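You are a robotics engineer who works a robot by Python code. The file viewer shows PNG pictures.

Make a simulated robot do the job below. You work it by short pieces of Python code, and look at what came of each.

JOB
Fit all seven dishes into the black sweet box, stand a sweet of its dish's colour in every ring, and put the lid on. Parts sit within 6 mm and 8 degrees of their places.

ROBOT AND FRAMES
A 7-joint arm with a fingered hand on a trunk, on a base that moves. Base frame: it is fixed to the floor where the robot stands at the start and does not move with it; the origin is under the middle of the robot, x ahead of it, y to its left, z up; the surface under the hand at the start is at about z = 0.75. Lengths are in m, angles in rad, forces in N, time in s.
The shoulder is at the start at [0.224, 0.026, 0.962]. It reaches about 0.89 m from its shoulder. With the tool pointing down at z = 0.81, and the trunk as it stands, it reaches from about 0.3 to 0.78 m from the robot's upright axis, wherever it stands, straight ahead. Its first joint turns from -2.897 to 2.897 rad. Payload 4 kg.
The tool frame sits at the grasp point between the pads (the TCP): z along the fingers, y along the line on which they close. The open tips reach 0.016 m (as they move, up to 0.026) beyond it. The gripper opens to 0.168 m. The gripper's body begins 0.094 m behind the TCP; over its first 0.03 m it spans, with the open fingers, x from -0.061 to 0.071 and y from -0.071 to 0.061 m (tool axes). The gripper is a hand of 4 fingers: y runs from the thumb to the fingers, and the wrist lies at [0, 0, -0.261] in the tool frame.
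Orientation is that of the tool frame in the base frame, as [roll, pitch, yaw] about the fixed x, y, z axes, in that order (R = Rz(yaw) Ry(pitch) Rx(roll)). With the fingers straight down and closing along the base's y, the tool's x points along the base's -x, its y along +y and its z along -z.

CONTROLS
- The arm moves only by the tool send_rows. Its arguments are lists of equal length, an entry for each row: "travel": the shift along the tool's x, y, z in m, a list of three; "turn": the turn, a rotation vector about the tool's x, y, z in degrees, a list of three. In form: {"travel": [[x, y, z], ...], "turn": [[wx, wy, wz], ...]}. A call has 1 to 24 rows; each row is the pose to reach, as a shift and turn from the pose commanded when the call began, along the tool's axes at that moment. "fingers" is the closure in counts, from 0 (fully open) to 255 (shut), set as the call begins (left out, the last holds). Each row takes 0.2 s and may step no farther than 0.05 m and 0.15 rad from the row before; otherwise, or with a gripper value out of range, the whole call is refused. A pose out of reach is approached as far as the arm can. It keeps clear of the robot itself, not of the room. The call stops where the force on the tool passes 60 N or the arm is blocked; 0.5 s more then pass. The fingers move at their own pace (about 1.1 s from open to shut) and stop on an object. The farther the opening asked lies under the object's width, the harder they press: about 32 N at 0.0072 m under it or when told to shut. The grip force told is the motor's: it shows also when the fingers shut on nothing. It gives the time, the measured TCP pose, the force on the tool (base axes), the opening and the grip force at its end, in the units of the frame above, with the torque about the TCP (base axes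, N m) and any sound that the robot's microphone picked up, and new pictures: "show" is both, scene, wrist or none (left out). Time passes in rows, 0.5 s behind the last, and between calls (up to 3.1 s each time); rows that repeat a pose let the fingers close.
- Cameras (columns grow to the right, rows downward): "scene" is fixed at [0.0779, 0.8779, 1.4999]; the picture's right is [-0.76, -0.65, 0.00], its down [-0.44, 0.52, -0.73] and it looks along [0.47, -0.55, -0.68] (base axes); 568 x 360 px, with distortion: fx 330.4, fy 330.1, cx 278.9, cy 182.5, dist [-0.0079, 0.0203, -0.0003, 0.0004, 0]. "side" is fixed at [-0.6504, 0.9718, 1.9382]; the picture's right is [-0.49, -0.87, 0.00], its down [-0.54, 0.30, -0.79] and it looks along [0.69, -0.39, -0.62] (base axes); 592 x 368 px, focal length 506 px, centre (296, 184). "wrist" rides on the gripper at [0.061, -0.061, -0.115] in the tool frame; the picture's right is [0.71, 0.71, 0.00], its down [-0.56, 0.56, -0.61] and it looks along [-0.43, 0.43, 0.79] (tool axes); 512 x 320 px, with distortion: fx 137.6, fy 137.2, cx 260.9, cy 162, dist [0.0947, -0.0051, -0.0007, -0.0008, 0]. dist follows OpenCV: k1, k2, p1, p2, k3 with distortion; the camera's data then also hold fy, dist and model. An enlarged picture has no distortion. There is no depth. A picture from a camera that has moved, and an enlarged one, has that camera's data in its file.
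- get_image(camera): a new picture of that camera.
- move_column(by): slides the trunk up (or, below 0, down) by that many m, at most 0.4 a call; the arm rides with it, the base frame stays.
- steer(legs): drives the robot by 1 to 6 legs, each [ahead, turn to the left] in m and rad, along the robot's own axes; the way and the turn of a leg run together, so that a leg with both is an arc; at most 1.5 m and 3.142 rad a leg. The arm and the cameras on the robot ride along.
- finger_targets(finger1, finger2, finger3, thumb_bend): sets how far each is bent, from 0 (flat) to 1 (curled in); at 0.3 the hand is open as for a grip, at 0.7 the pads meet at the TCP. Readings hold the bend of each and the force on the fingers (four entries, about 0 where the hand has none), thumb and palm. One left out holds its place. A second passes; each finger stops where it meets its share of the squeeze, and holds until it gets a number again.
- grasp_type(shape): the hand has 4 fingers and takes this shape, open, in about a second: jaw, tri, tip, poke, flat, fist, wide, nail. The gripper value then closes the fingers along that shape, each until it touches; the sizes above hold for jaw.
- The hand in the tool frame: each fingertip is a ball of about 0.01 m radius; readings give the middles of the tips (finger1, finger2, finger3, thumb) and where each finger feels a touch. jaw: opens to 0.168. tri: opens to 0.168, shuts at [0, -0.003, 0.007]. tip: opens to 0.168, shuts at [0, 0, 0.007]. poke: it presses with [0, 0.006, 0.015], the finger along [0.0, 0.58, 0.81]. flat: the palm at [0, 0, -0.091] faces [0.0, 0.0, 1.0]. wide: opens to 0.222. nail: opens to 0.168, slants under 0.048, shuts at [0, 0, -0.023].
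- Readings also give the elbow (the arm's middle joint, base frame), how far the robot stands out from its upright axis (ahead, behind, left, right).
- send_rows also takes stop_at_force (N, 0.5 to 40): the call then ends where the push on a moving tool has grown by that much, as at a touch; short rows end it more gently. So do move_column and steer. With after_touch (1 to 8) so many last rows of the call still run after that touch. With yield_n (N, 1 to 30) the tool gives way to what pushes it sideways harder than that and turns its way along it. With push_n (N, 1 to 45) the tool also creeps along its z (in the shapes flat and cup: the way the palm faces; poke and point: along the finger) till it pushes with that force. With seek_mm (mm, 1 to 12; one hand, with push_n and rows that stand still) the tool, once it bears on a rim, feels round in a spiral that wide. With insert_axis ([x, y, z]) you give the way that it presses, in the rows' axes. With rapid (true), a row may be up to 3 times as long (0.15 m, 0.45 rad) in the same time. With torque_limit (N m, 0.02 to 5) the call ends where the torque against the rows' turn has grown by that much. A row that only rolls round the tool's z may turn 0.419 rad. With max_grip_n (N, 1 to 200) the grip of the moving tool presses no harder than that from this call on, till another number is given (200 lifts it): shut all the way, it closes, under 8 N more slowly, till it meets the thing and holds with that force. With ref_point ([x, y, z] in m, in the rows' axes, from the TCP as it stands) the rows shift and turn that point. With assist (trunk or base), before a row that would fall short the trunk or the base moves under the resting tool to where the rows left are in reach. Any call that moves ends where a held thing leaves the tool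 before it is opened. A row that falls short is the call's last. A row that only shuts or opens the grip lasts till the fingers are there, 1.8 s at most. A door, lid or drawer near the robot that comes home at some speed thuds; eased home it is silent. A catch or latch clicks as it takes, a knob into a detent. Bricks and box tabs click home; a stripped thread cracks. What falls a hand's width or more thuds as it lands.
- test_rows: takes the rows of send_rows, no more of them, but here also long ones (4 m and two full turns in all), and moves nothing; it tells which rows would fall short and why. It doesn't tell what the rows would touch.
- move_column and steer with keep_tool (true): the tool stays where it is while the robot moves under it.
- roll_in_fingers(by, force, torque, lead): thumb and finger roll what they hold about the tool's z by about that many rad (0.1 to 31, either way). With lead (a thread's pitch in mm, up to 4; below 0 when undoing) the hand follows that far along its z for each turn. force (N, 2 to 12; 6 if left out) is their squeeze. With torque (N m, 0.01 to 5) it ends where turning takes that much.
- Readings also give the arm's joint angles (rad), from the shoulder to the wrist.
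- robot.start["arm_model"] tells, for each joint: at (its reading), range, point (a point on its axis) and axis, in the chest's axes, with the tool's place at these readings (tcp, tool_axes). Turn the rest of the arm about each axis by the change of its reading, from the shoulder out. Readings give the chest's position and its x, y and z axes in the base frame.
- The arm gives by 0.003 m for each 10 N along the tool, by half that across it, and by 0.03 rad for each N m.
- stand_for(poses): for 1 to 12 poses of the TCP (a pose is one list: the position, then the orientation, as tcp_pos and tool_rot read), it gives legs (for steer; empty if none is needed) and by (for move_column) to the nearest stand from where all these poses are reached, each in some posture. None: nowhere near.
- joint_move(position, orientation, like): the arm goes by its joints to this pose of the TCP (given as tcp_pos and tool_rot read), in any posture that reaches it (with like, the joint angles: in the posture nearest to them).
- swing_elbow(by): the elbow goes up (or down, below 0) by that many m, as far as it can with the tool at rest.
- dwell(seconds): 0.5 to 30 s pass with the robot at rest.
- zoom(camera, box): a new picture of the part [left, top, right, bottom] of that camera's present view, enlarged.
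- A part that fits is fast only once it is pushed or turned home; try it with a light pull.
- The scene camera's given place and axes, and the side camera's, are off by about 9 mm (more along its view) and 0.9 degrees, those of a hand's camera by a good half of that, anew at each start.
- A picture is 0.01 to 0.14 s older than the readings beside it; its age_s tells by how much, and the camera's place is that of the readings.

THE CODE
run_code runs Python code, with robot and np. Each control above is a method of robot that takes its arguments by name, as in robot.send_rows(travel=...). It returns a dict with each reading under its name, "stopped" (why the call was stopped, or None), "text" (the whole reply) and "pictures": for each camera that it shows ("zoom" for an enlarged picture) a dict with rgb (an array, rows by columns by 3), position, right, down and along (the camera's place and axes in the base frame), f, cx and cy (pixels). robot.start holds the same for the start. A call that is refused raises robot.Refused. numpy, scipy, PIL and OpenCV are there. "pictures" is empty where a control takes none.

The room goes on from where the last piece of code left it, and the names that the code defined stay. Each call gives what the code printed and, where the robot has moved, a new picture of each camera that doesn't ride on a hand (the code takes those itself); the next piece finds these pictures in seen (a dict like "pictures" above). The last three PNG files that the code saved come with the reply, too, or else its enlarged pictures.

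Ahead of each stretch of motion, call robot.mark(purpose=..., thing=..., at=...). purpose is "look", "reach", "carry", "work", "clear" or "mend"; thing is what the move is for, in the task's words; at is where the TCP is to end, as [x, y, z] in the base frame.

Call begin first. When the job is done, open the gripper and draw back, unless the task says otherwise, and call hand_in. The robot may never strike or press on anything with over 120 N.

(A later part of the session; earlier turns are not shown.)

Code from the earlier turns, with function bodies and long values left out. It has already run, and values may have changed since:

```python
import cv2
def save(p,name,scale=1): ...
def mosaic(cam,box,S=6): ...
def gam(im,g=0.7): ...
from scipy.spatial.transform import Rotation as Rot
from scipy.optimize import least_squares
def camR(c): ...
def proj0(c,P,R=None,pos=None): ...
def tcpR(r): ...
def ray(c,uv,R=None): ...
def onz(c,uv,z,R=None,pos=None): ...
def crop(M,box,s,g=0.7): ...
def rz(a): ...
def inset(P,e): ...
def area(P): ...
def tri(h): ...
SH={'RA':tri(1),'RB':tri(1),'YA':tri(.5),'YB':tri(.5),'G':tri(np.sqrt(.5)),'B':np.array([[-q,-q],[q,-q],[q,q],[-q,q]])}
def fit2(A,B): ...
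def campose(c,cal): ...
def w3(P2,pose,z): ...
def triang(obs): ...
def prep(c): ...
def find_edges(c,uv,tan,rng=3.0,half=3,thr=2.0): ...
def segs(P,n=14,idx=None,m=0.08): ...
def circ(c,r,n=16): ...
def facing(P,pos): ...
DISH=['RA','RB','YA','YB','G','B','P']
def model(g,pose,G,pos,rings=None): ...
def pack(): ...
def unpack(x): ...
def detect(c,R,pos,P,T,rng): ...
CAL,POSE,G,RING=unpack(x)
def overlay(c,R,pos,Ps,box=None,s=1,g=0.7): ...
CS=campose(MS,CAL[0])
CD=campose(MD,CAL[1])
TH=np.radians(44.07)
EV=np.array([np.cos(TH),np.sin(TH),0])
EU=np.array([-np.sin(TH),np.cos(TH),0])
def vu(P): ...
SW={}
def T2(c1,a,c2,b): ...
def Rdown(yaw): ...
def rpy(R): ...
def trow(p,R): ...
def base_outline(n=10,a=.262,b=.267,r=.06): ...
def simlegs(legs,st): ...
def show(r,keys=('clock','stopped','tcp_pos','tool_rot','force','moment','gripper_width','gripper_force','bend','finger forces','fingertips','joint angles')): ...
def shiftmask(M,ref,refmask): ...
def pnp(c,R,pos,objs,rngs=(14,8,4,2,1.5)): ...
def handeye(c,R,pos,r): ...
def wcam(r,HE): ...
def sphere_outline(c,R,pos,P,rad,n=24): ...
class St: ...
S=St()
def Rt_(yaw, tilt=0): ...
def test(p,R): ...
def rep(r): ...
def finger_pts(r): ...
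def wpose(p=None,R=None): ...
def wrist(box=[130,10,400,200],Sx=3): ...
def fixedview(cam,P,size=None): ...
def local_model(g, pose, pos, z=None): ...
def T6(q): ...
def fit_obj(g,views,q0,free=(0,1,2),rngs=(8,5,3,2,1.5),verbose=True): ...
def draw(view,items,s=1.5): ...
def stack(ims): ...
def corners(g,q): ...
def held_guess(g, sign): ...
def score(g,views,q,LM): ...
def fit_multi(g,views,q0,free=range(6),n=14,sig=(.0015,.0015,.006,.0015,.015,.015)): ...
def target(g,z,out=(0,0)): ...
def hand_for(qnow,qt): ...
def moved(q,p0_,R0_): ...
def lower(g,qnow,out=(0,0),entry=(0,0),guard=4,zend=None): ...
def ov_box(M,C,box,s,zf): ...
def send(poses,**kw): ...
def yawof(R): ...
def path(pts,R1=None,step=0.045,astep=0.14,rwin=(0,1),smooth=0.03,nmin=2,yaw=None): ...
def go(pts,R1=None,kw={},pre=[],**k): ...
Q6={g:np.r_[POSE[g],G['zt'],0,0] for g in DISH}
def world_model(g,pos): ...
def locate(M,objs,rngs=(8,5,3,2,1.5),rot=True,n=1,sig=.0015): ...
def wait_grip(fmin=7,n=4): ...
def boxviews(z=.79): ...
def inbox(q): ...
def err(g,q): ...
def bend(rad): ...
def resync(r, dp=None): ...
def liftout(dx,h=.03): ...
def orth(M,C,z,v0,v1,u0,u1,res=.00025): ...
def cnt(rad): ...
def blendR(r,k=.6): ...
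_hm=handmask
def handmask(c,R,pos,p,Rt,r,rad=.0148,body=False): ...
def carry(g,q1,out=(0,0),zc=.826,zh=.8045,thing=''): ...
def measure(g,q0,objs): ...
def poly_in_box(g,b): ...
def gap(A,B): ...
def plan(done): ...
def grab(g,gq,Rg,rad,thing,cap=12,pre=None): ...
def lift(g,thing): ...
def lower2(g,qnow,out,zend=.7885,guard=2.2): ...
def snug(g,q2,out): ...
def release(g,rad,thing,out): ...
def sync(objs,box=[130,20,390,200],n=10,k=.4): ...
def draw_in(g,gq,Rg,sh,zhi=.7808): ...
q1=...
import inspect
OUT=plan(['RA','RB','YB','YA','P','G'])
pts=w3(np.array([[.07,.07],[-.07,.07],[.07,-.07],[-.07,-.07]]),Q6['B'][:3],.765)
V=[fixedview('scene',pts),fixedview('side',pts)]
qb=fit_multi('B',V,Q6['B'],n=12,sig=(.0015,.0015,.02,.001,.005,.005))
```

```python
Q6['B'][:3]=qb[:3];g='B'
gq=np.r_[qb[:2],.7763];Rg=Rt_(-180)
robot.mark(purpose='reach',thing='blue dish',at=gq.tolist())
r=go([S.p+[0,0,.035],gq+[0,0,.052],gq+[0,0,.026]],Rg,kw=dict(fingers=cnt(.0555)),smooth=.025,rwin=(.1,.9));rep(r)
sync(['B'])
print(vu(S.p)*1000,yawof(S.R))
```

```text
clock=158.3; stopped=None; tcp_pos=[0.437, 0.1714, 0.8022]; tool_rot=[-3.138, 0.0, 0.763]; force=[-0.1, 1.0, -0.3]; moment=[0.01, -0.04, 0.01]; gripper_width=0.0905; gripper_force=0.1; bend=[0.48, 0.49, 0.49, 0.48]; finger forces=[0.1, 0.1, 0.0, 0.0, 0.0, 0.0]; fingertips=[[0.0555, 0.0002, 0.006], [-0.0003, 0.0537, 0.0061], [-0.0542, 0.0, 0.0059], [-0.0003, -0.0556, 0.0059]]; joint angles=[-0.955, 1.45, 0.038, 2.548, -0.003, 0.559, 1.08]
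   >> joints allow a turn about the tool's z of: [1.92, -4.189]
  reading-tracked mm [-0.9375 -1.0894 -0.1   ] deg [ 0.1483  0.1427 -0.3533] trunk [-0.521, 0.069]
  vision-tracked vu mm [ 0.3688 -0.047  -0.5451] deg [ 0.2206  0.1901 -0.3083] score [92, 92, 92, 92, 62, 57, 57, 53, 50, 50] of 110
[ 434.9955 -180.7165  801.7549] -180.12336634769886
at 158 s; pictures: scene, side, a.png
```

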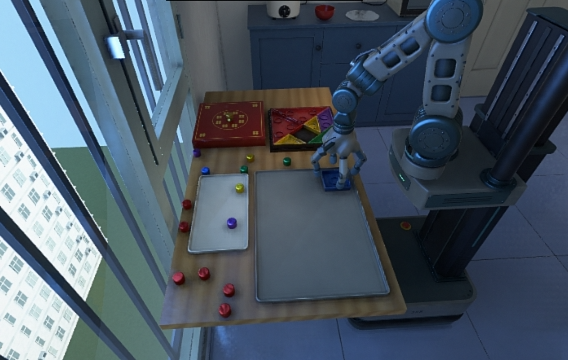

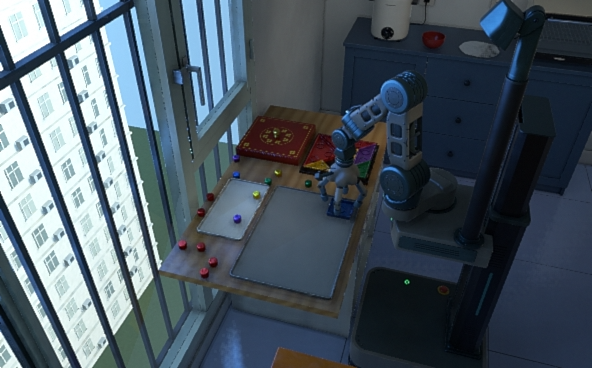

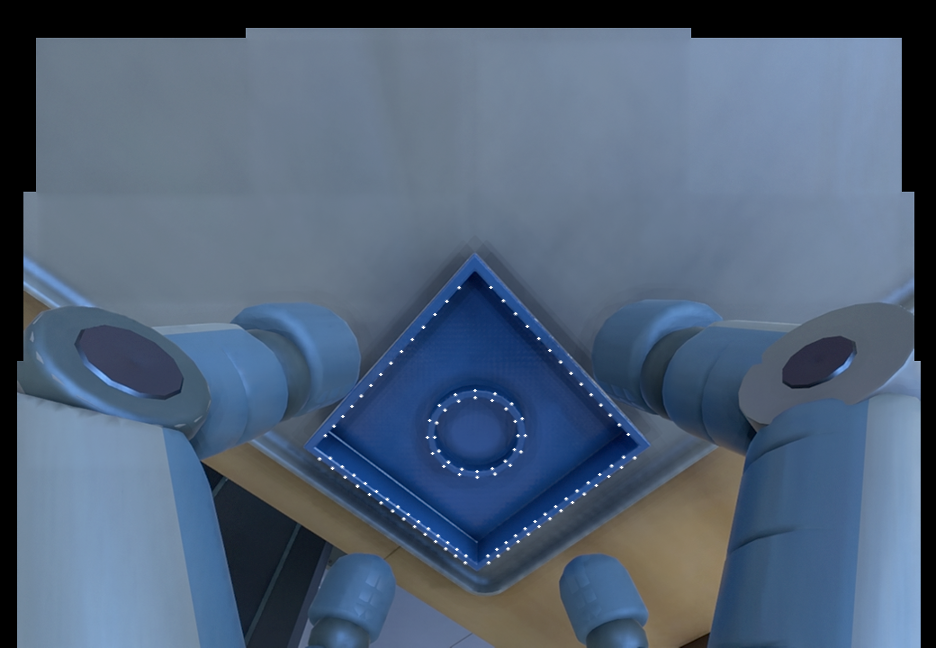

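```python
sh=np.r_[(.0075*EV+.003*EU)[:2],0]
pre=draw_in(g,gq,Rg,sh)
robot.mark(purpose='reach',thing='blue dish',at=(gq+sh).tolist())
q1=grab(g,gq+sh,Rg,.041,'blue dish',12,pre)
```

```text
clock=160.4; bend=[0.48, 0.49, 0.49, 0.48]; finger forces=[0.0, 0.2, 0.2, 0.1, 0.1, 0.0]; fingertips=[[0.0555, 0.0002, 0.006], [-0.0003, 0.0542, 0.006], [-0.0553, 0.0001, 0.0062], [-0.0003, -0.0556, 0.0059]]; force=[-0.8, -0.5, -0.1]
   >> joints allow a turn about the tool's z of: [1.745, -4.014]
clock=161.5; stopped=None; tcp_pos=[0.4401, 0.1781, 0.7765]; tool_rot=[3.141, 0.001, 0.77]; force=[-0.6, -0.3, 0.1]; moment=[-0.02, 0.02, -0.01]; gripper_width=0.0789; gripper_force=11.7; bend=[0.52, 0.51, 0.51, 0.51]; finger forces=[10.1, 11.1, 10.2, 0.0, 8.9, 0.0]; fingertips=[[0.0475, 0.0002, 0.0069], [-0.0005, 0.0504, 0.0068], [-0.0487, -0.0003, 0.0055], [0.0002, -0.0472, 0.006]]; joint angles=[-1.018, 1.485, 0.148, 2.498, 0.0, 0.496, 1.103]
   >> mean force: [-0.34, -0.01, 0.14]
   >> touch: [[0.0408, -0.0001, 0.0059], [0.0, 0.044, 0.006], [-0.0426, -0.0004, 0.006], [-0.0005, -0.0407, 0.0052]]
   >> joints allow a turn about the tool's z of: [1.745, -4.014]
  reading-tracked mm [-1.1396 -1.7614  0.2   ] deg [-0.0643  0.0175  0.0478] trunk [-0.502, 0.088]
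clock=162.8; bend=[0.52, 0.51, 0.51, 0.51]; finger forces=[10.1, 11.6, 10.4, 0.0, 8.9, 0.0]; fingertips=[[0.0475, 0.0002, 0.0069], [-0.0003, 0.0502, 0.0075], [-0.0487, -0.0003, 0.0055], [0.0002, -0.0472, 0.006]]; force=[-0.2, -0.8, -1.2]; stopped=None
   >> touch: [[0.0413, -0.0007, 0.0058], [0.0005, 0.0439, 0.0059], [-0.0433, 0.0004, 0.0054], [-0.0002, -0.04, 0.0051]]
   >> joints allow a turn about the tool's z of: [1.745, -4.014]
  scores [119, 119, 98, 91, 86, 86]
  B: vu [ 440.8678 -179.8786] yaw -179.53 z 796.4 tilt [ 0.2744 -0.0991] n [53, 65, 84] med 0.38
[ 442.1267 -177.6696] 0.7965862934889074
at 163 s; pictures: scene, side, a.png
```

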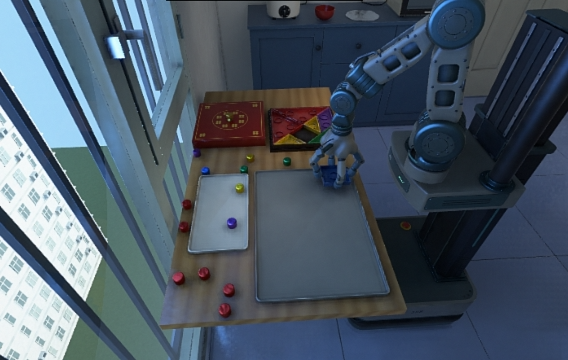

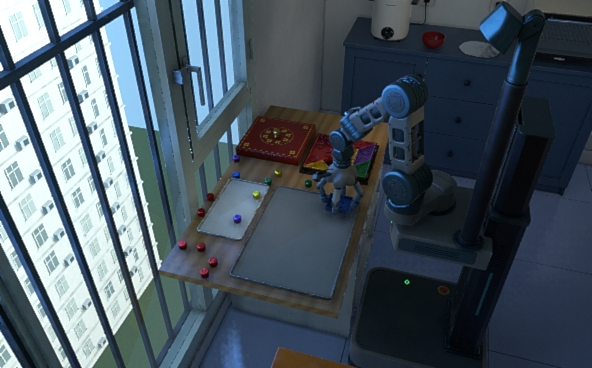

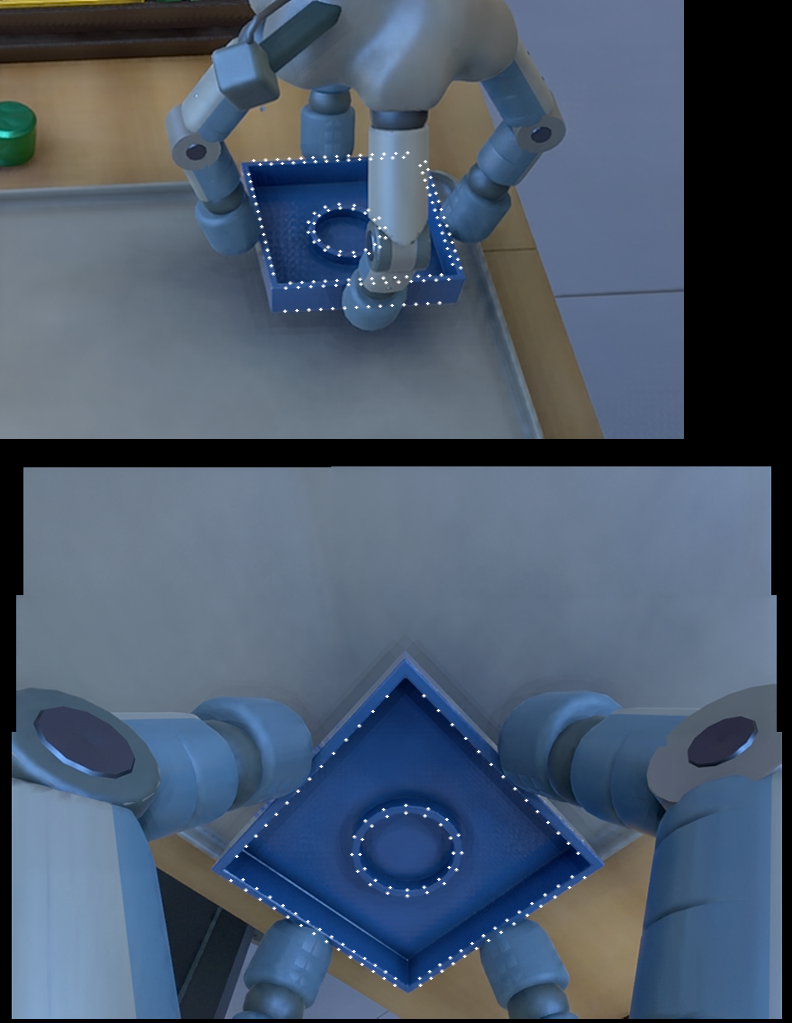

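```python
q1[4:]*=.5
q0=carry('B',q1,OUT['B'],zh=.8055,thing='blue dish')
q1=measure('B',q0,['RA','YB','G','YA'])
```

```text
clock=165.3; stopped=None; tcp_pos=[0.6542, 0.0471, 0.8103]; tool_rot=[-3.142, 0.001, 1.543]; force=[0.0, 0.3, -1.8]; moment=[0.02, 0.0, 0.02]; gripper_width=0.079; gripper_force=12.0; bend=[0.52, 0.51, 0.51, 0.51]; finger forces=[9.6, 12.0, 11.2, 0.0, 7.7, 0.0]; fingertips=[[0.0475, 0.0002, 0.0069], [-0.0001, 0.0505, 0.0055], [-0.0487, -0.0003, 0.0055], [0.0002, -0.0472, 0.006]]; joint angles=[-0.436, 1.358, 0.372, 1.991, 0.0, 0.78, -0.126]
   >> touch: [[0.0409, 0.0004, 0.0049], [0.0007, 0.0429, 0.0061], [-0.0423, -0.0001, 0.0061], [-0.0003, -0.041, 0.0048]]
   >> joints allow a turn about the tool's z of: [3.142, -2.793]
  reading-tracked mm [-2.2977  0.1109  0.9367] deg [-0.0045  0.1141  0.1026] trunk [-0.502, 0.088]
  vision-tracked vu mm [-0.0508  0.5668  0.0373] deg [ 0.1581  0.4125 -0.0114] score [75, 75, 68, 64, 63, 61, 47, 39] of 147
  scores [67, 67, 66, 66, 66, 66]
  B: vu [ 505.0685 -423.9147] yaw -135.29 z 806.7 tilt [0.637  0.3287] n [84] med 0.17
  B off nominal: v,u mm [1.2202 2.4003] yaw 0.00 z 806.7
  scores [178, 178, 178, 178, 178, 178]
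  B: vu [ 505.0378 -423.8902] yaw -135.25 z 806.7 tilt [0.5146 0.3111] n [79, 76, 84] med 0.30
  B off nominal: v,u mm [1.1894 2.4246] yaw 0.05 z 806.7
at 165 s; pictures: scene, side, a.png
```

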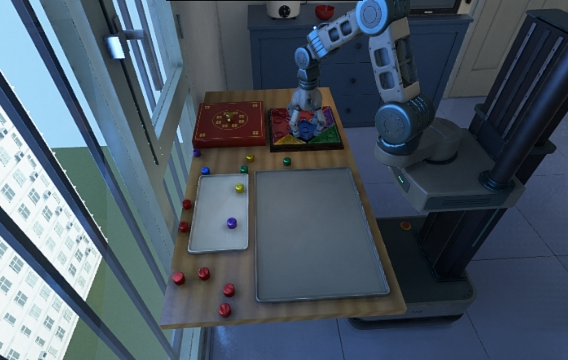

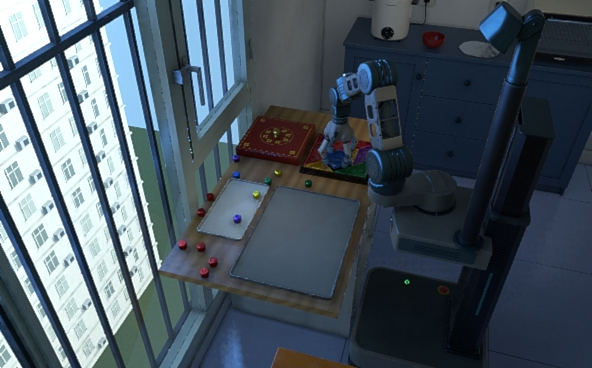

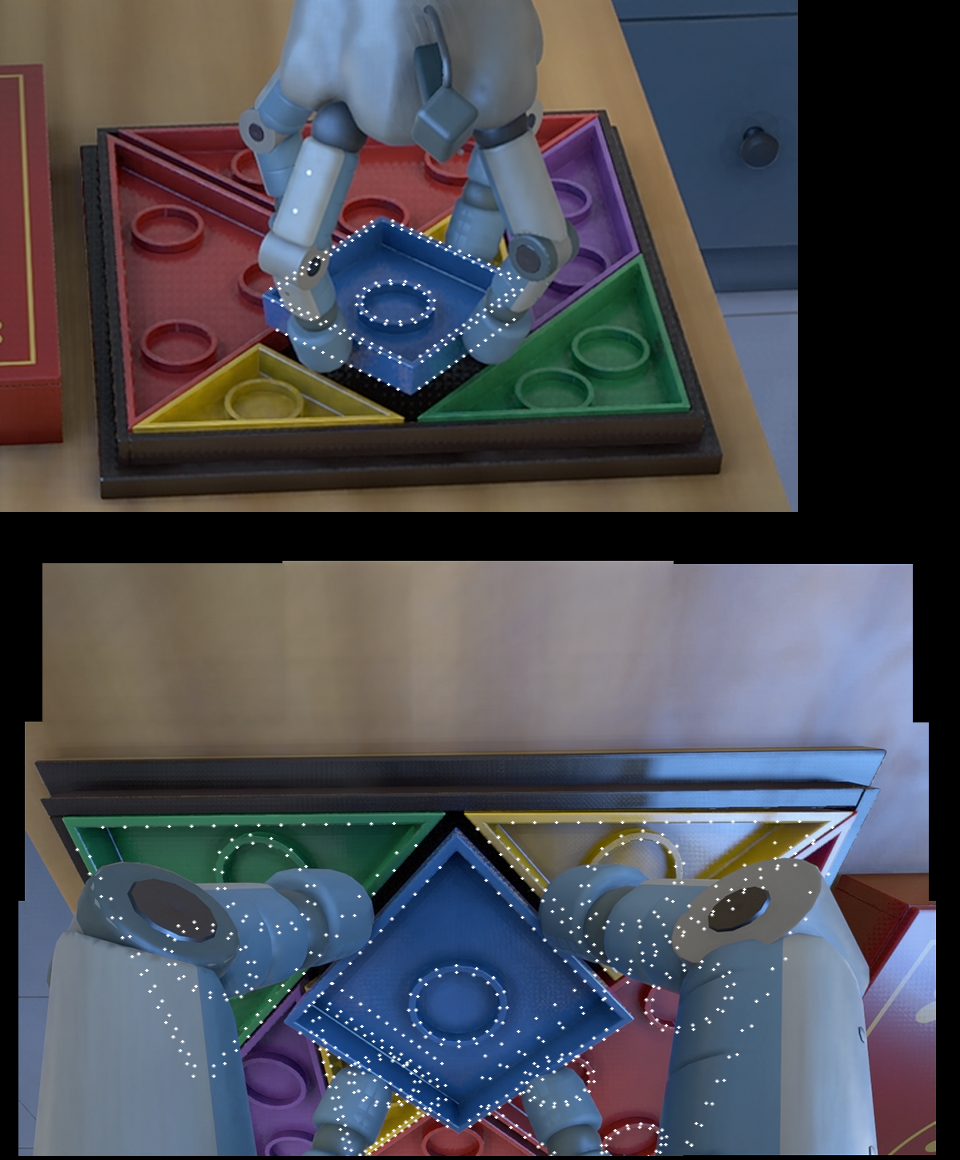

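```python
robot.mark(purpose='carry',thing='blue dish',at=(S.p-[0,0,.015]).tolist())
pa,Ra=S.p.copy(),S.R.copy()
r=send([hand_for(q1,target('B',z,OUT['B'])) for z in (.803,.8,.7985)]);show(r,('force','stopped'))
q0=moved(q1,pa,Ra)
V=boxviews();q2=fit_multi('B',V,q0,n=10,sig=(.001,.001,.012,.0015,.012,.012));err('B',q2)
for k in ['RA','YB','G','YA']:
    qq=fit_multi(k,V,Q6[k],free=[0,1,2],n=4,sig=(.0007,.0007,.005,0,0,0));err(k,qq)
save(stack([draw(V[0],[('B',q2)],1.6)]),'a.png')
```

```text
force=[0.5, -0.2, -0.5]; stopped=None
   >> touch: [[0.0408, -0.0007, 0.0059], [0.0006, 0.0427, 0.0056], [-0.0414, -0.0001, 0.0059], [-0.0001, -0.0397, 0.0044]]
   >> joints allow a turn about the tool's z of: [3.142, -2.793]
  scores [102, 101, 101, 101, 101, 101]
  B: vu [ 504.7751 -425.5673] yaw -135.11 z 798.5 tilt [-0.1459 -0.1818] n [71, 62] med 0.25
  B off nominal: v,u mm [0.9353 0.7462] yaw 0.19 z 798.5
  scores [191, 190, 190, 190]
  RA: vu [ 585.1358 -484.9743] yaw 89.67 z 780.7 tilt [0. 0.] n [146, 114] med 0.27
  RA off nominal: v,u mm [1.5998 1.7526] yaw -0.04 z 780.7
  scores [161, 161, 161, 161]
  YB: vu [ 565.3051 -385.4608] yaw 179.17 z 780.7 tilt [0. 0.] n [106, 99] med 0.17
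  YB off nominal: v,u mm [1.2585 1.1629] yaw -0.53 z 780.7
  scores [214, 214, 214, 214]
  G: vu [ 423.1158 -404.3288] yaw 44.70 z 780.7 tilt [0. 0.] n [147, 133] med 0.17
  G off nominal: v,u mm [-0.832   1.5652] yaw -0.01 z 780.7
  scores [37, 37, 37, 37]
  YA: vu [ 464.1485 -485.9042] yaw -90.52 z 780.7 tilt [0. 0.] n [32, 36] med 0.33
  YA off nominal: v,u mm [0.6189 0.2016] yaw -0.22 z 780.7
at 166 s; pictures: scene, side, a.png
```

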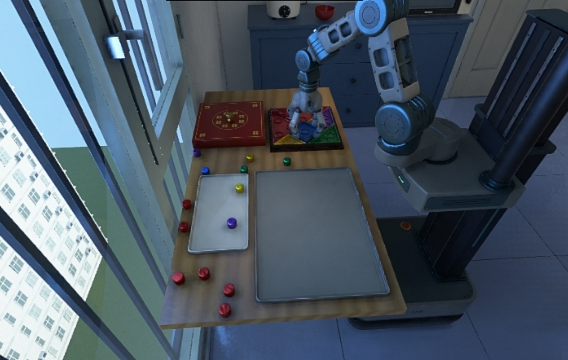

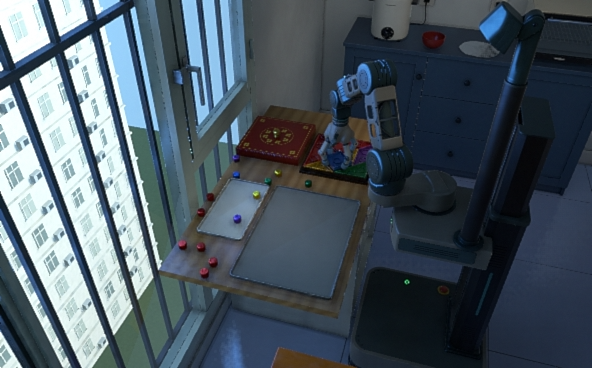

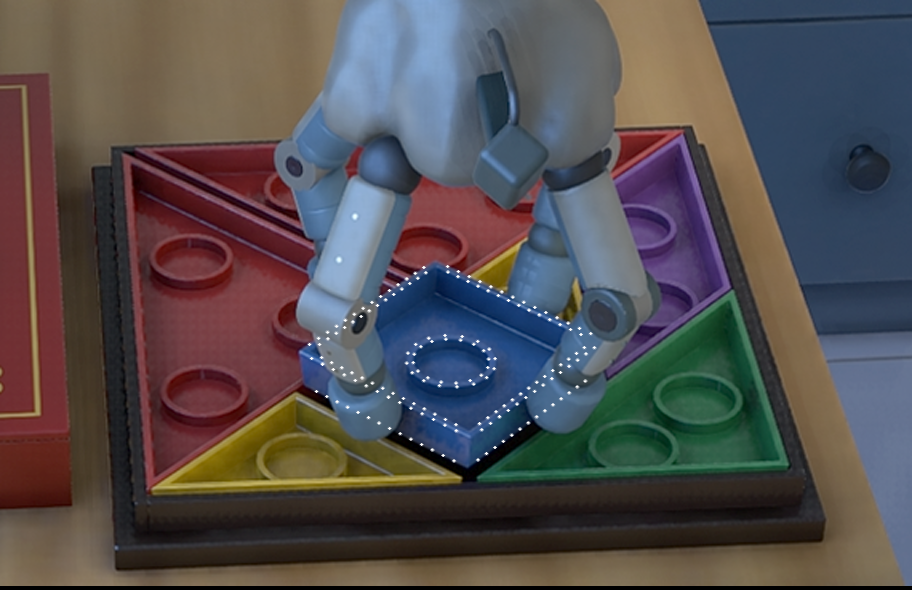

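```python
pa,Ra=S.p.copy(),S.R.copy();z0=S.r['tcp_pos'][2]
ps=[hand_for(q2,target('B',z,OUT['B'])) for z in (.7972,.796,.7945,.793,.7918,.791)]
r=send(ps,stop_at_force=2.2);rep(r)
if r['stopped']: S.p[2]=max(S.p[2],pa[2]+r['tcp_pos'][2]-z0)
q0=moved(q2,pa,Ra)
V=boxviews();q3=fit_multi('B',V,q0,n=10,sig=(.001,.001,.012,.0015,.012,.012));err('B',q3)
save(stack([draw(V[0],[('B',q3)],1.6)]),'a.png')
```

```text
clock=168.1; stopped=None; tcp_pos=[0.6566, 0.0448, 0.7951]; tool_rot=[3.132, 0.001, 1.544]; force=[-0.2, 0.0, -0.1]; moment=[0.01, 0.02, 0.03]; gripper_width=0.079; gripper_force=12.3; bend=[0.52, 0.51, 0.51, 0.51]; finger forces=[8.7, 11.8, 10.9, 0.0, 7.0, 0.0]; fingertips=[[0.0484, 0.0001, 0.0055], [-0.0001, 0.0505, 0.0055], [-0.0487, -0.0003, 0.0055], [0.0002, -0.0472, 0.006]]; joint angles=[-0.436, 1.36, 0.407, 2.005, 0.0, 0.717, -0.126]
   >> touch: [[0.0406, -0.0001, 0.0065], [-0.0005, 0.0432, 0.0058], [-0.0421, -0.0002, 0.0057], [-0.0003, -0.0412, 0.0063]]
   >> joints allow a turn about the tool's z of: [3.142, -2.793]
  reading-tracked mm [-0.4399 -1.8648  1.4198] deg [ 0.3282 -0.4692  0.4103] trunk [-0.502, 0.088]
  scores [118, 118, 118, 117, 117, 117]
  B: vu [ 506.0604 -425.4421] yaw -134.96 z 791.0 tilt [ 0.1442 -0.3311] n [79, 77] med 0.23
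  B off nominal: v,u mm [2.2199 0.878 ] yaw 0.33 z 791.0
at 168 s; pictures: scene, side, a.png
```

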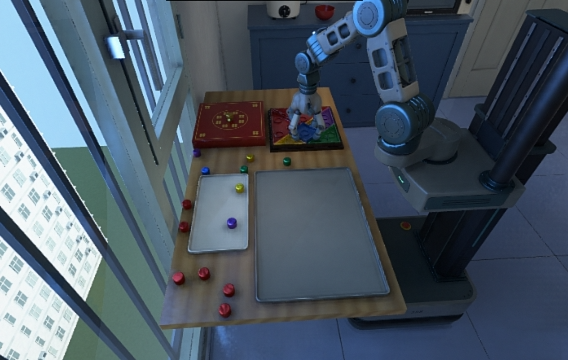

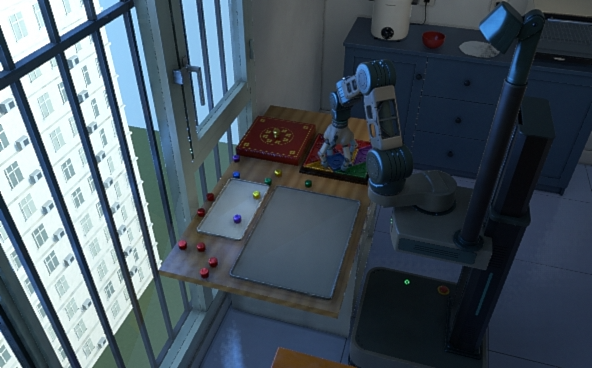

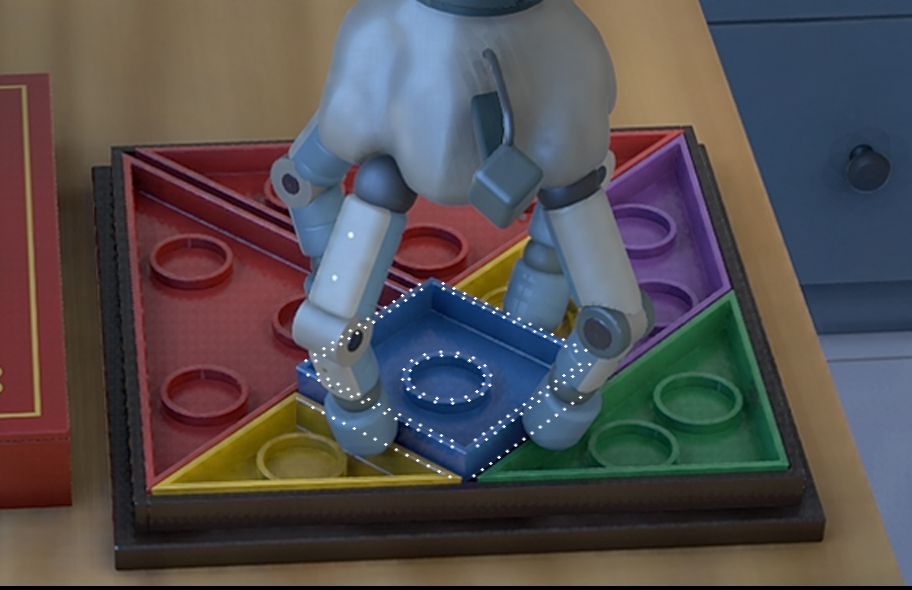

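```python
q=release('B',.055,'blue dish',OUT['B'])
```

```text
clock=169.1; bend=[0.49, 0.49, 0.49, 0.48]; finger forces=[0.0, 0.1, 0.0, 0.0, 0.0, 0.0]; fingertips=[[0.054, 0.0, 0.0052], [-0.0003, 0.0546, 0.0055], [-0.0538, -0.0003, 0.0055], [0.0001, -0.0541, 0.0057]]; force=[-0.5, 0.9, -0.3]; stopped=None
   >> joints allow a turn about the tool's z of: [3.142, -2.793]
  scores [140, 139, 139, 115, 115, 115]
  B: vu [ 506.094  -425.4587] yaw 224.43 z 780.4 tilt [ 0.0451 -0.1927] n [96, 92] med 0.22
  B off nominal: v,u mm [2.2536 0.8616] yaw -0.27 z 780.4
at 169 s; pictures: scene, side, a.png
```

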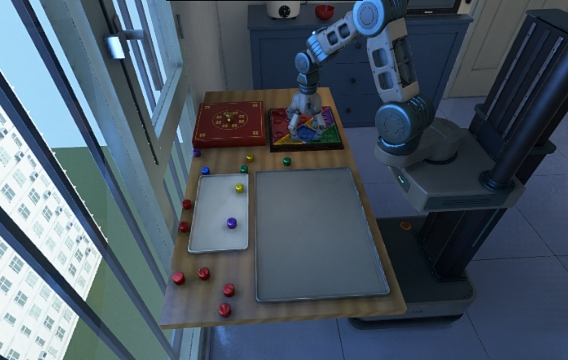

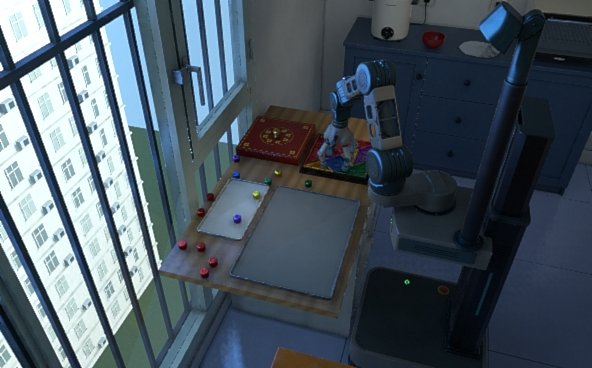

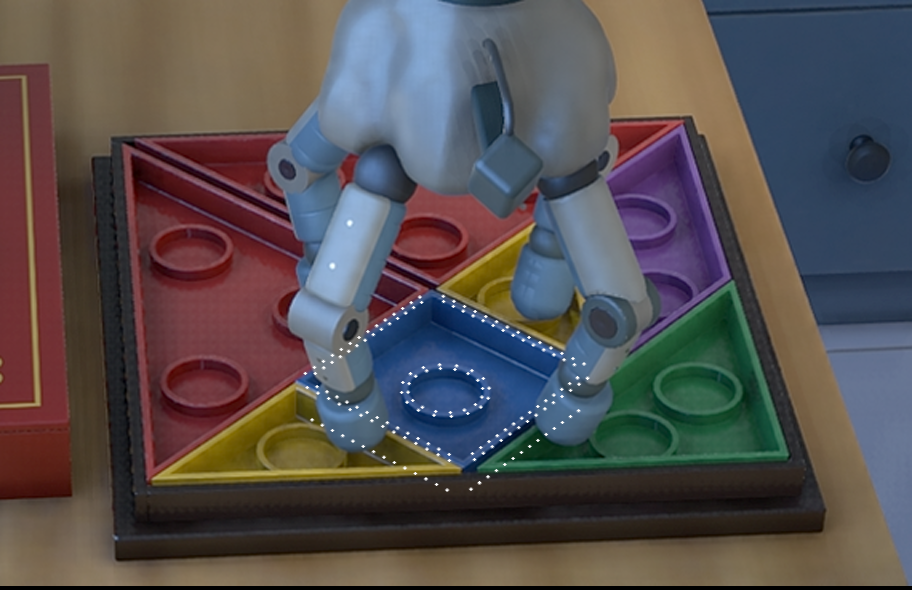

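```python
Q6['B'][3:]=[.7807,0,0]
print(SW)
```

```text
{'p1': array([0.8917, 0.3684, 0.7739]), 'b1': array([0.7916, 0.4138, 0.7738]), 'y1': array([0.7252, 0.2679, 0.7753]), 'g1': array([0.6992, 0.3252, 0.7737]), 'g2': array([0.6174, 0.1983, 0.7728]), 'y2': array([0.6448, 0.3984, 0.7778]), 'p2': array([0.5609, 0.512 , 0.7784]), 'r1': array([0.7211, 0.5474, 0.7737]), 'r2': array([0.6568, 0.6067, 0.7752]), 'r3': array([0.5357, 0.7168, 0.7747]), 'r4': array([0.4978, 0.6677, 0.7757]), 'r5': array([0.4195, 0.6578, 0.7734]), 'r6': array([0.3901, 0.6981, 0.7736])}
at 169 s; pictures: none, as the robot has not moved
```

```python
def swview(cam,P,half=9):
    base=robot.start['pictures'][cam];C=CS if cam=='scene' else CD
    uv=proj0(base,np.atleast_2d(P),*C)[0];H,W=base['rgb'].shape[:2]
    w_,h=int(W/6)+1,int(H/6)+1
    l=int(np.clip(uv[0]-w_/2,0,W-w_));t=int(np.clip(uv[1]-h/2,0,H-h))
    M=mosaic(cam,[l,t,l+w_,t+h]);return (M,*C)
def tile(view,P,hw=55,s=2.2,pts=None):
    M,R,pos=view;uv=proj0(M,P,R,pos)
    A=np.array([[s,0,(hw-uv[0])*s],[0,s,(hw-uv[1])*s]])
    im=cv2.warpAffine(M['rgb'],A,(int(2*hw*s),)*2,flags=cv2.INTER_CUBIC)
    im=(255*(im/255.)**.7).astype(np.uint8)
    if pts is not None:
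        for q in proj0(M,pts,R,pos):
            x,y=A@np.r_[q,1];cv2.circle(im,(int(round(x*16)),int(round(y*16))),14,(255,255,255),-1,cv2.LINE_AA,4)
    return im
SV={k:[swview(c,P-[0,0,.01]) for c in ('scene','side')] for k,P in SW.items()}
ks=list(SW)
def grid(ims,n):
    ims=ims+[np.zeros_like(ims[0])]*((-len(ims))%n);return np.vstack([np.hstack(ims[i:i+n]) for i in range(0,len(ims),n)])
save(grid([tile(SV[k][0],SW[k]-[0,0,.01]) for k in ks],5),'a.png')
save(grid([tile(SV[k][1],SW[k]-[0,0,.01],45,2.6) for k in ks],5),'b.png')
```

```text
at 169 s; pictures: a.png, b.png
```

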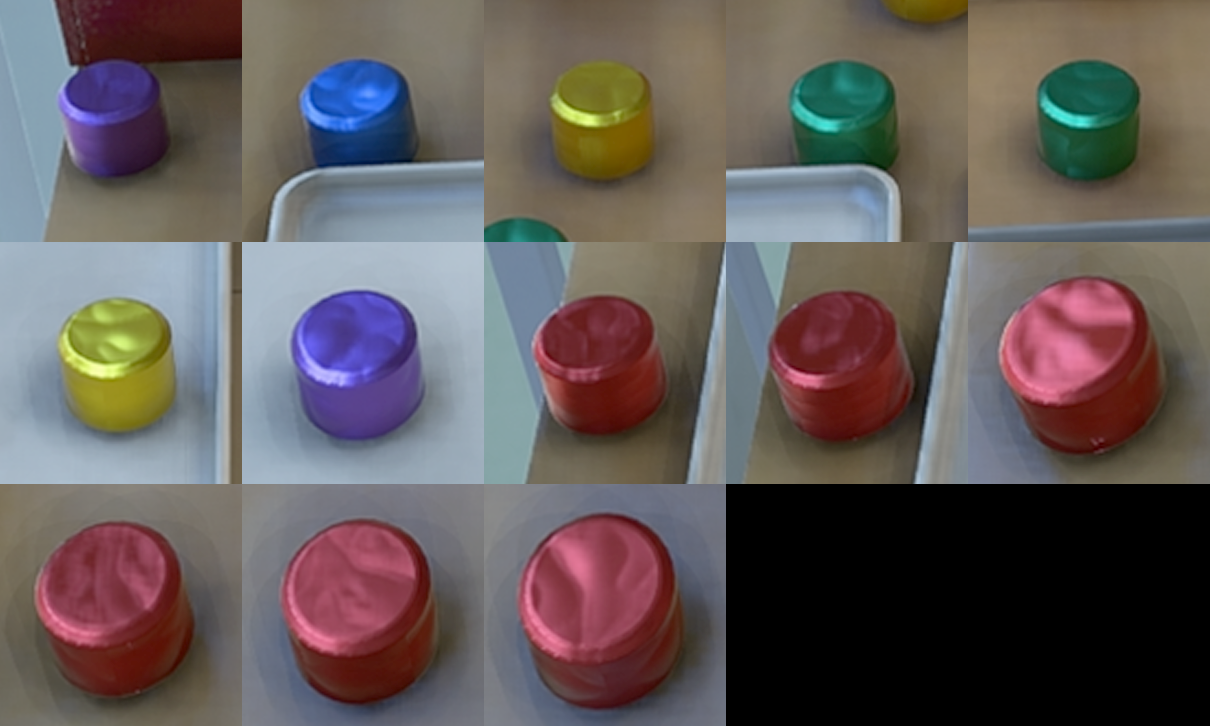

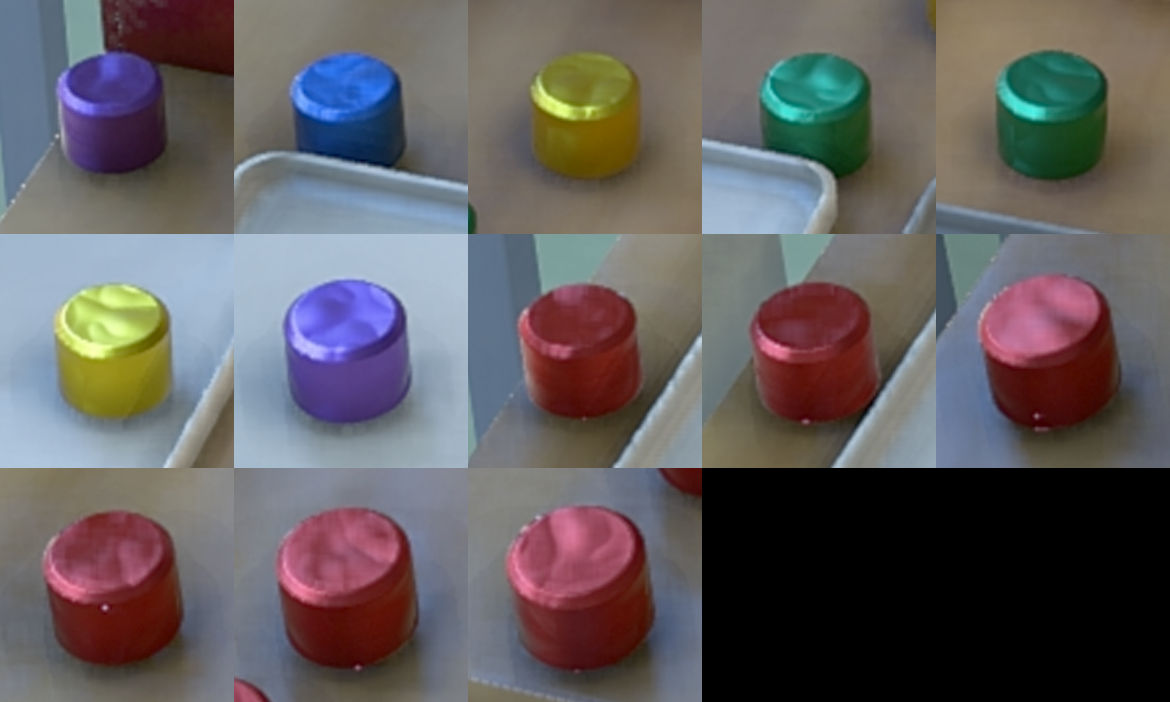

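```python
from scipy.spatial import ConvexHull
def sw_model(q,view,dim,n=72):
    # q: x,y,z(top),tx,ty ; returns local silhouette points and tangents (unit param)
    r_,h,c=dim;a=np.linspace(0,2*np.pi,n,endpoint=False);Cc=np.c_[np.cos(a),np.sin(a),0*a];Tc=np.c_[-np.sin(a),np.cos(a),0*a]
    Rq=Rot.from_rotvec([q[3],q[4],0]).as_matrix();cam=Rq.T@(view[2]-q[:3]);d=np.hypot(*cam[:2]);az=np.arctan2(cam[1],cam[0]);al=np.arccos(min(1,r_/d))
    da=(a-az+np.pi)%(2*np.pi)-np.pi;L=[]
    for i in range(n):
        if abs(da[i])<al-.15: L.append((0,a[i],0))
        elif abs(da[i])>al+.15: L.append((1,a[i],0))
    for s in (-1,1):
        for t in np.linspace(.1,.9,9): L.append((2,az+s*al,t))
    return np.array(L),cam
def sw_pts(q,L,cam,dim):
    r_,h,c=dim;k,a,t=L.T;Cc=np.c_[np.cos(a),np.sin(a),0*a];Tc=np.c_[-np.sin(a),np.cos(a),0*a]
    # far side: the chamfer's upper or lower edge, whichever is the outline
    low=((cam[:2]@Cc[:,:2].T-r_)+(cam[2]+c))>0
    P=np.where((k==0)[:,None],Cc*r_+[0,0,-h],np.where((k==1)[:,None],np.where(low[:,None],Cc*r_+[0,0,-c],Cc*(r_-c)),Cc*r_+np.c_[0*t,0*t,-c-t*(h-c)]))
    T=np.where((k==2)[:,None],[[0,0,1.]],Tc);Rq=Rot.from_rotvec([q[3],q[4],0]).as_matrix()
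    return P@Rq.T+q[:3],T@Rq.T
def sw_fit(views,q0,dim,free=(0,1,2),fdim=False,rngs=(8,5,3,2),pri=.05):
    q0=np.array(q0,float);free=list(free);sc=np.array([1,1,1,30,30.])[free]*.001;x=np.zeros(len(free)+2*fdim)
    def Q(x):
        q=q0.copy();q[free]+=x[:len(free)]*sc
        return q,((dim[0]+x[-2]*.001,dim[1]+x[-1]*.001,dim[2]) if fdim else dim)
    for rng in rngs:
        q,dm=Q(x);Ls=[sw_model(q,v,dm) for v in views];D=[detect(*v,*sw_pts(q,*L,dm),rng) for v,L in zip(views,Ls)]
        def f(x):
            q,dm=Q(x);return np.concatenate([(np.sum((proj0(v[0],sw_pts(q,*L,dm)[0],v[1],v[2])-e)*n,1)*np.minimum(1,st/10))[ok] for v,L,(e,n,ok,st) in zip(views,Ls,D)]+[x*pri])
        s=least_squares(f,x,loss='cauchy',f_scale=max(.5,rng/4));x=s.x
    q,dm=Q(x);sco=0
    for v,L in zip(views,Ls):
        P,T=sw_pts(q,*L,dm);e,n,ok,st=detect(*v,P,T,1.5);d=np.sum((proj0(v[0],P,v[1],v[2])-e)*n,1);sco+=np.sum(ok*np.minimum(st/15,1)*np.exp(-d**2/(2*.7**2)))
    return q,dm,sco
def sw_multi(views,q0,dim,n=8,sig=.0015,**k):
    rs=np.random.RandomState(0);fm=np.zeros(5);fm[[i for i in k.get('free',(0,1,2)) if i<3]]=1
    b=[sw_fit(views,np.array(q0)+(i>0)*fm*rs.randn(5)*sig,dim,**k) for i in range(n)];b.sort(key=lambda t:-t[2]);return b[0]
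DIM=(.013,.020,.002);RES={}
for k in ks:
    q,dm,sc=sw_multi(SV[k],np.r_[SW[k],0,0],DIM,fdim=True);RES[k]=(q,dm);print(k,vu(q[:3])*1000,np.array(dm)*1000,round(sc))
def swp(q,view,dim): return sw_pts(q,*sw_model(q,view,dim),dim)[0]
save(grid([tile(SV[k][0],SW[k]-[0,0,.01],pts=swp(RES[k][0],SV[k][0],RES[k][1])) for k in ks],5),'a.png')
save(grid([tile(SV[k][1],SW[k]-[0,0,.01],45,2.6,pts=swp(RES[k][0],SV[k][1],RES[k][1])) for k in ks],5),'b.png')
```

```text
p1 [ 899.1162 -357.3128  774.4809] [13.309  20.4269  2.    ] 139
b1 [ 857.5803 -253.9036  773.9551] [13.3597 14.1011  2.    ] 122
y1 [ 708.0931 -315.2878  774.0773] [13.0237 20.046   2.    ] 136
g1 [ 729.2017 -252.1213  774.6996] [13.2415 13.8009  2.    ] 127
g2 [ 581.8214 -286.8166  774.3995] [13.0744 20.4012  2.    ] 149
y2 [ 741.2687 -162.1607  778.5945] [13.2182 19.8446  2.    ] 148
p2 [760.3176 -22.6151 778.648 ] [13.2879 20.0542  2.    ] 161
r1 [ 899.4192 -107.3832  775.3991] [12.8687 20.5174  2.    ] 134
r2 [895.5118 -21.6069 774.3368] [13.4514 19.2433  2.    ] 128
r3 [884.8733 141.6776 774.3249] [13.2916 19.686   2.    ] 136
r4 [823.3783 132.929  774.7313] [13.219  19.8347  2.    ] 137
r5 [759.2553 182.1693 774.8594] [13.2748 19.7767  2.    ] 142
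r6 [766.2175 231.3923 775.0633] [13.2879 19.8847  2.    ] 141
at 169 s; pictures: a.png, b.png
```

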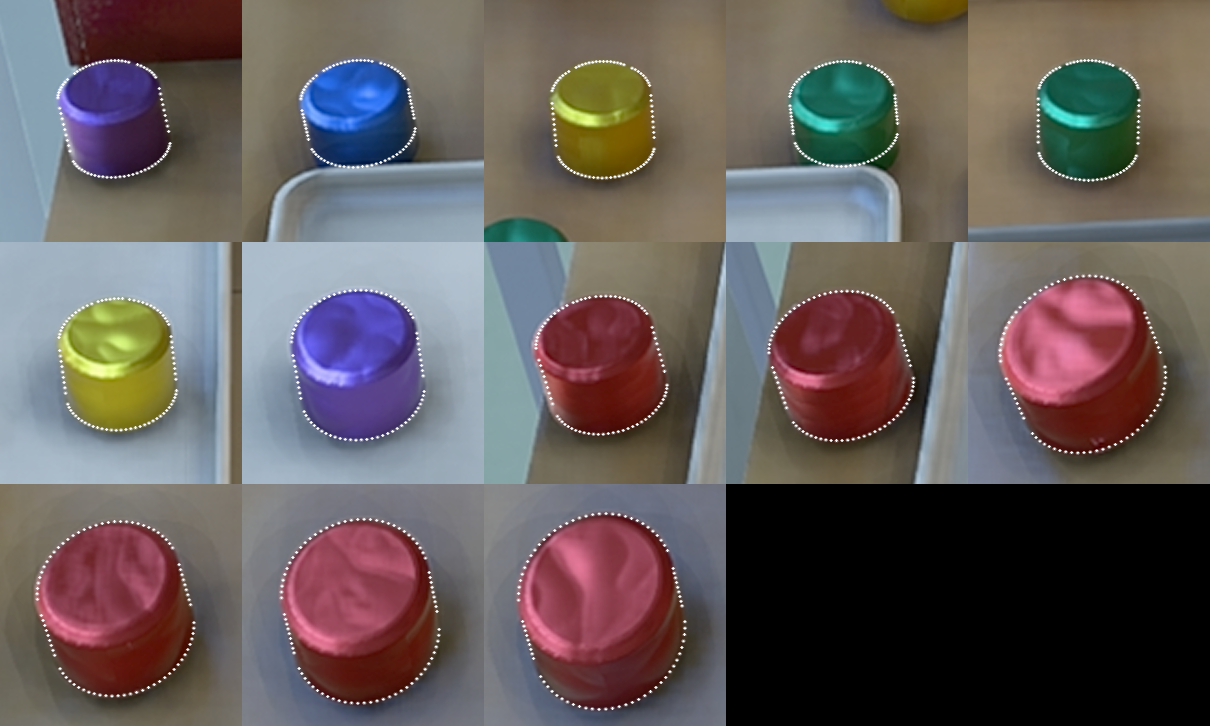

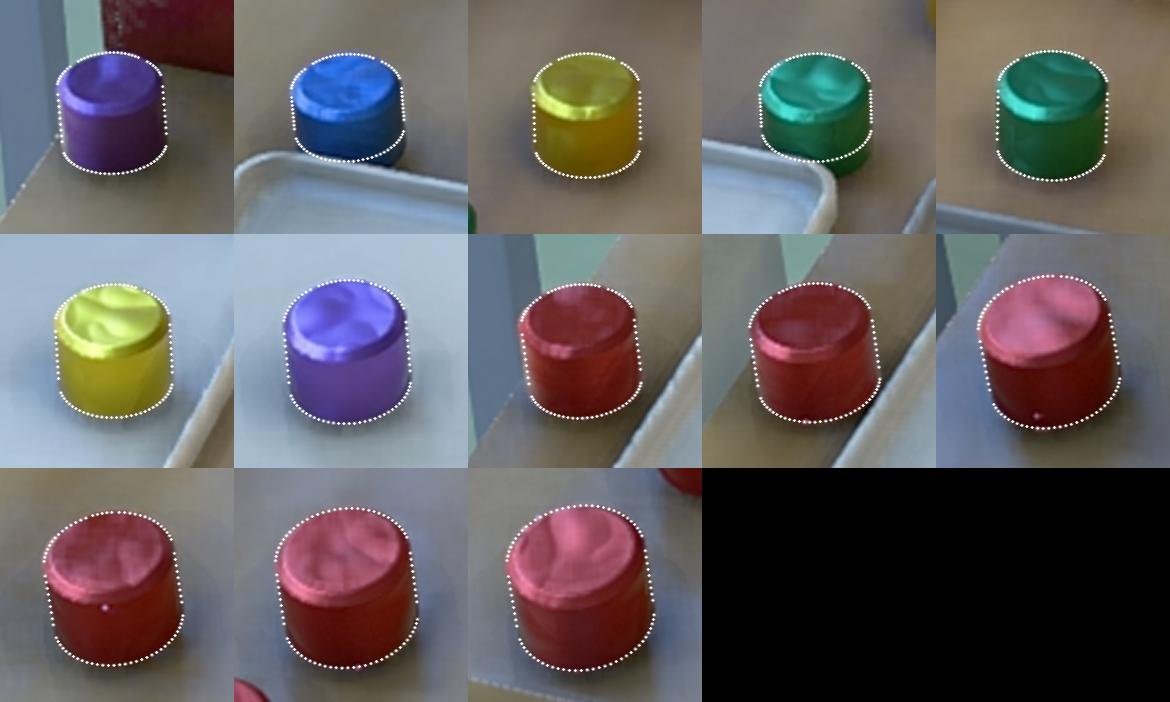

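```python
DIM=(.0131,.020,.002)
for k in ks: SW[k]=RES[k][0][:3].copy();SW[k][2]=.7785 if k in('y2','p2') else .7743
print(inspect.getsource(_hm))
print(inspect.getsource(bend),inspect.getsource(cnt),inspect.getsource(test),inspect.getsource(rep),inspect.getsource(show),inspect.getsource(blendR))
for g_ in DISH: print(g_,[ (vu(p)[:2]*1000).round(1).tolist() for p in w3(RING[g_],Q6[g_][:3],0)])
print(S.r['text'])
M=mosaic('scene',[130,110,260,330],S=4);save(gam(M['rgb']) if callable(gam) else M,'a.png')
```

```text
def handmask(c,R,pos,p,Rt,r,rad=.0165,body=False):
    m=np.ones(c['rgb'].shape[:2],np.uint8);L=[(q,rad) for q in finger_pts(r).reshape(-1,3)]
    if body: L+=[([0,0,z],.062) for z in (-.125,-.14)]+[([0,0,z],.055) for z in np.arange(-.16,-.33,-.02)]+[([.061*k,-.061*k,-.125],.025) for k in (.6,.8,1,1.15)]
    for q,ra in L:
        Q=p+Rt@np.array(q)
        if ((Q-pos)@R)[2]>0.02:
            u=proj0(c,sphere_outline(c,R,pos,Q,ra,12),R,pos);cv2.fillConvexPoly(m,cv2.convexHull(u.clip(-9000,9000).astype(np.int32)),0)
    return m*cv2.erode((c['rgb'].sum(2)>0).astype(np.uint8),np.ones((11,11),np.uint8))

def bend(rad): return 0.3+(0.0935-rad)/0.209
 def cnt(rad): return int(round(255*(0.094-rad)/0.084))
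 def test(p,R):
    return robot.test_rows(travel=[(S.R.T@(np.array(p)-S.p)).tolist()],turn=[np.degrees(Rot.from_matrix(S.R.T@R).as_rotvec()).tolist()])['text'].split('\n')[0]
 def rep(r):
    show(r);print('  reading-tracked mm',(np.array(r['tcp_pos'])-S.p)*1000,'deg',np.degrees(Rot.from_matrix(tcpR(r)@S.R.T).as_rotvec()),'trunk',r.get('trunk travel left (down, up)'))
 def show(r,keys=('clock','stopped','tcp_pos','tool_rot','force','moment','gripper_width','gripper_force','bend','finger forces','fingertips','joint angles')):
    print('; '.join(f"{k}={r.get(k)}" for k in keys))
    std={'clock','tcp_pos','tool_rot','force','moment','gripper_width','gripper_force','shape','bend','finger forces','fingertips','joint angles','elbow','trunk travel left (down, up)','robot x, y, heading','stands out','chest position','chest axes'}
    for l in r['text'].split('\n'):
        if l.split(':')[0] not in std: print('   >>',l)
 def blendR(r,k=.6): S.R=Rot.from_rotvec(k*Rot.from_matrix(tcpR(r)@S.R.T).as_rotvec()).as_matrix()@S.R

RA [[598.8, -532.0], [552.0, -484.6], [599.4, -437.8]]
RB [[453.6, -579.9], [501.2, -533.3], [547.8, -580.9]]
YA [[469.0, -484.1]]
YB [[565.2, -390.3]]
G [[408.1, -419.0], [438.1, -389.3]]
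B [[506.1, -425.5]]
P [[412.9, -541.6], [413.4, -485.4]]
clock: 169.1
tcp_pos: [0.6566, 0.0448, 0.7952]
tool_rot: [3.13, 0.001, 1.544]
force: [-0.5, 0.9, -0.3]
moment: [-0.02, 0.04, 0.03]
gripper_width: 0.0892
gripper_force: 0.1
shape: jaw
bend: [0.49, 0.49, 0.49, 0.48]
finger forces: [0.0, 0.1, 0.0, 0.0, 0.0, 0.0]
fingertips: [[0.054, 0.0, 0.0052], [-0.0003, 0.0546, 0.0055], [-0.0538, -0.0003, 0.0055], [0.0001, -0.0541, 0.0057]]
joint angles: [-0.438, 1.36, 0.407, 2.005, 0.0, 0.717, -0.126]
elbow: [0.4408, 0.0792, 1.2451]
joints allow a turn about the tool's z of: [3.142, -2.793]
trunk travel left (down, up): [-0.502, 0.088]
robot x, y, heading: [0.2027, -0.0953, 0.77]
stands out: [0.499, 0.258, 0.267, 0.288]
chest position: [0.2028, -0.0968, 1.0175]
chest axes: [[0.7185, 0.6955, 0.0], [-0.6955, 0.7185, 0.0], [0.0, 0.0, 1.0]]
at 169 s; pictures: a.png
```

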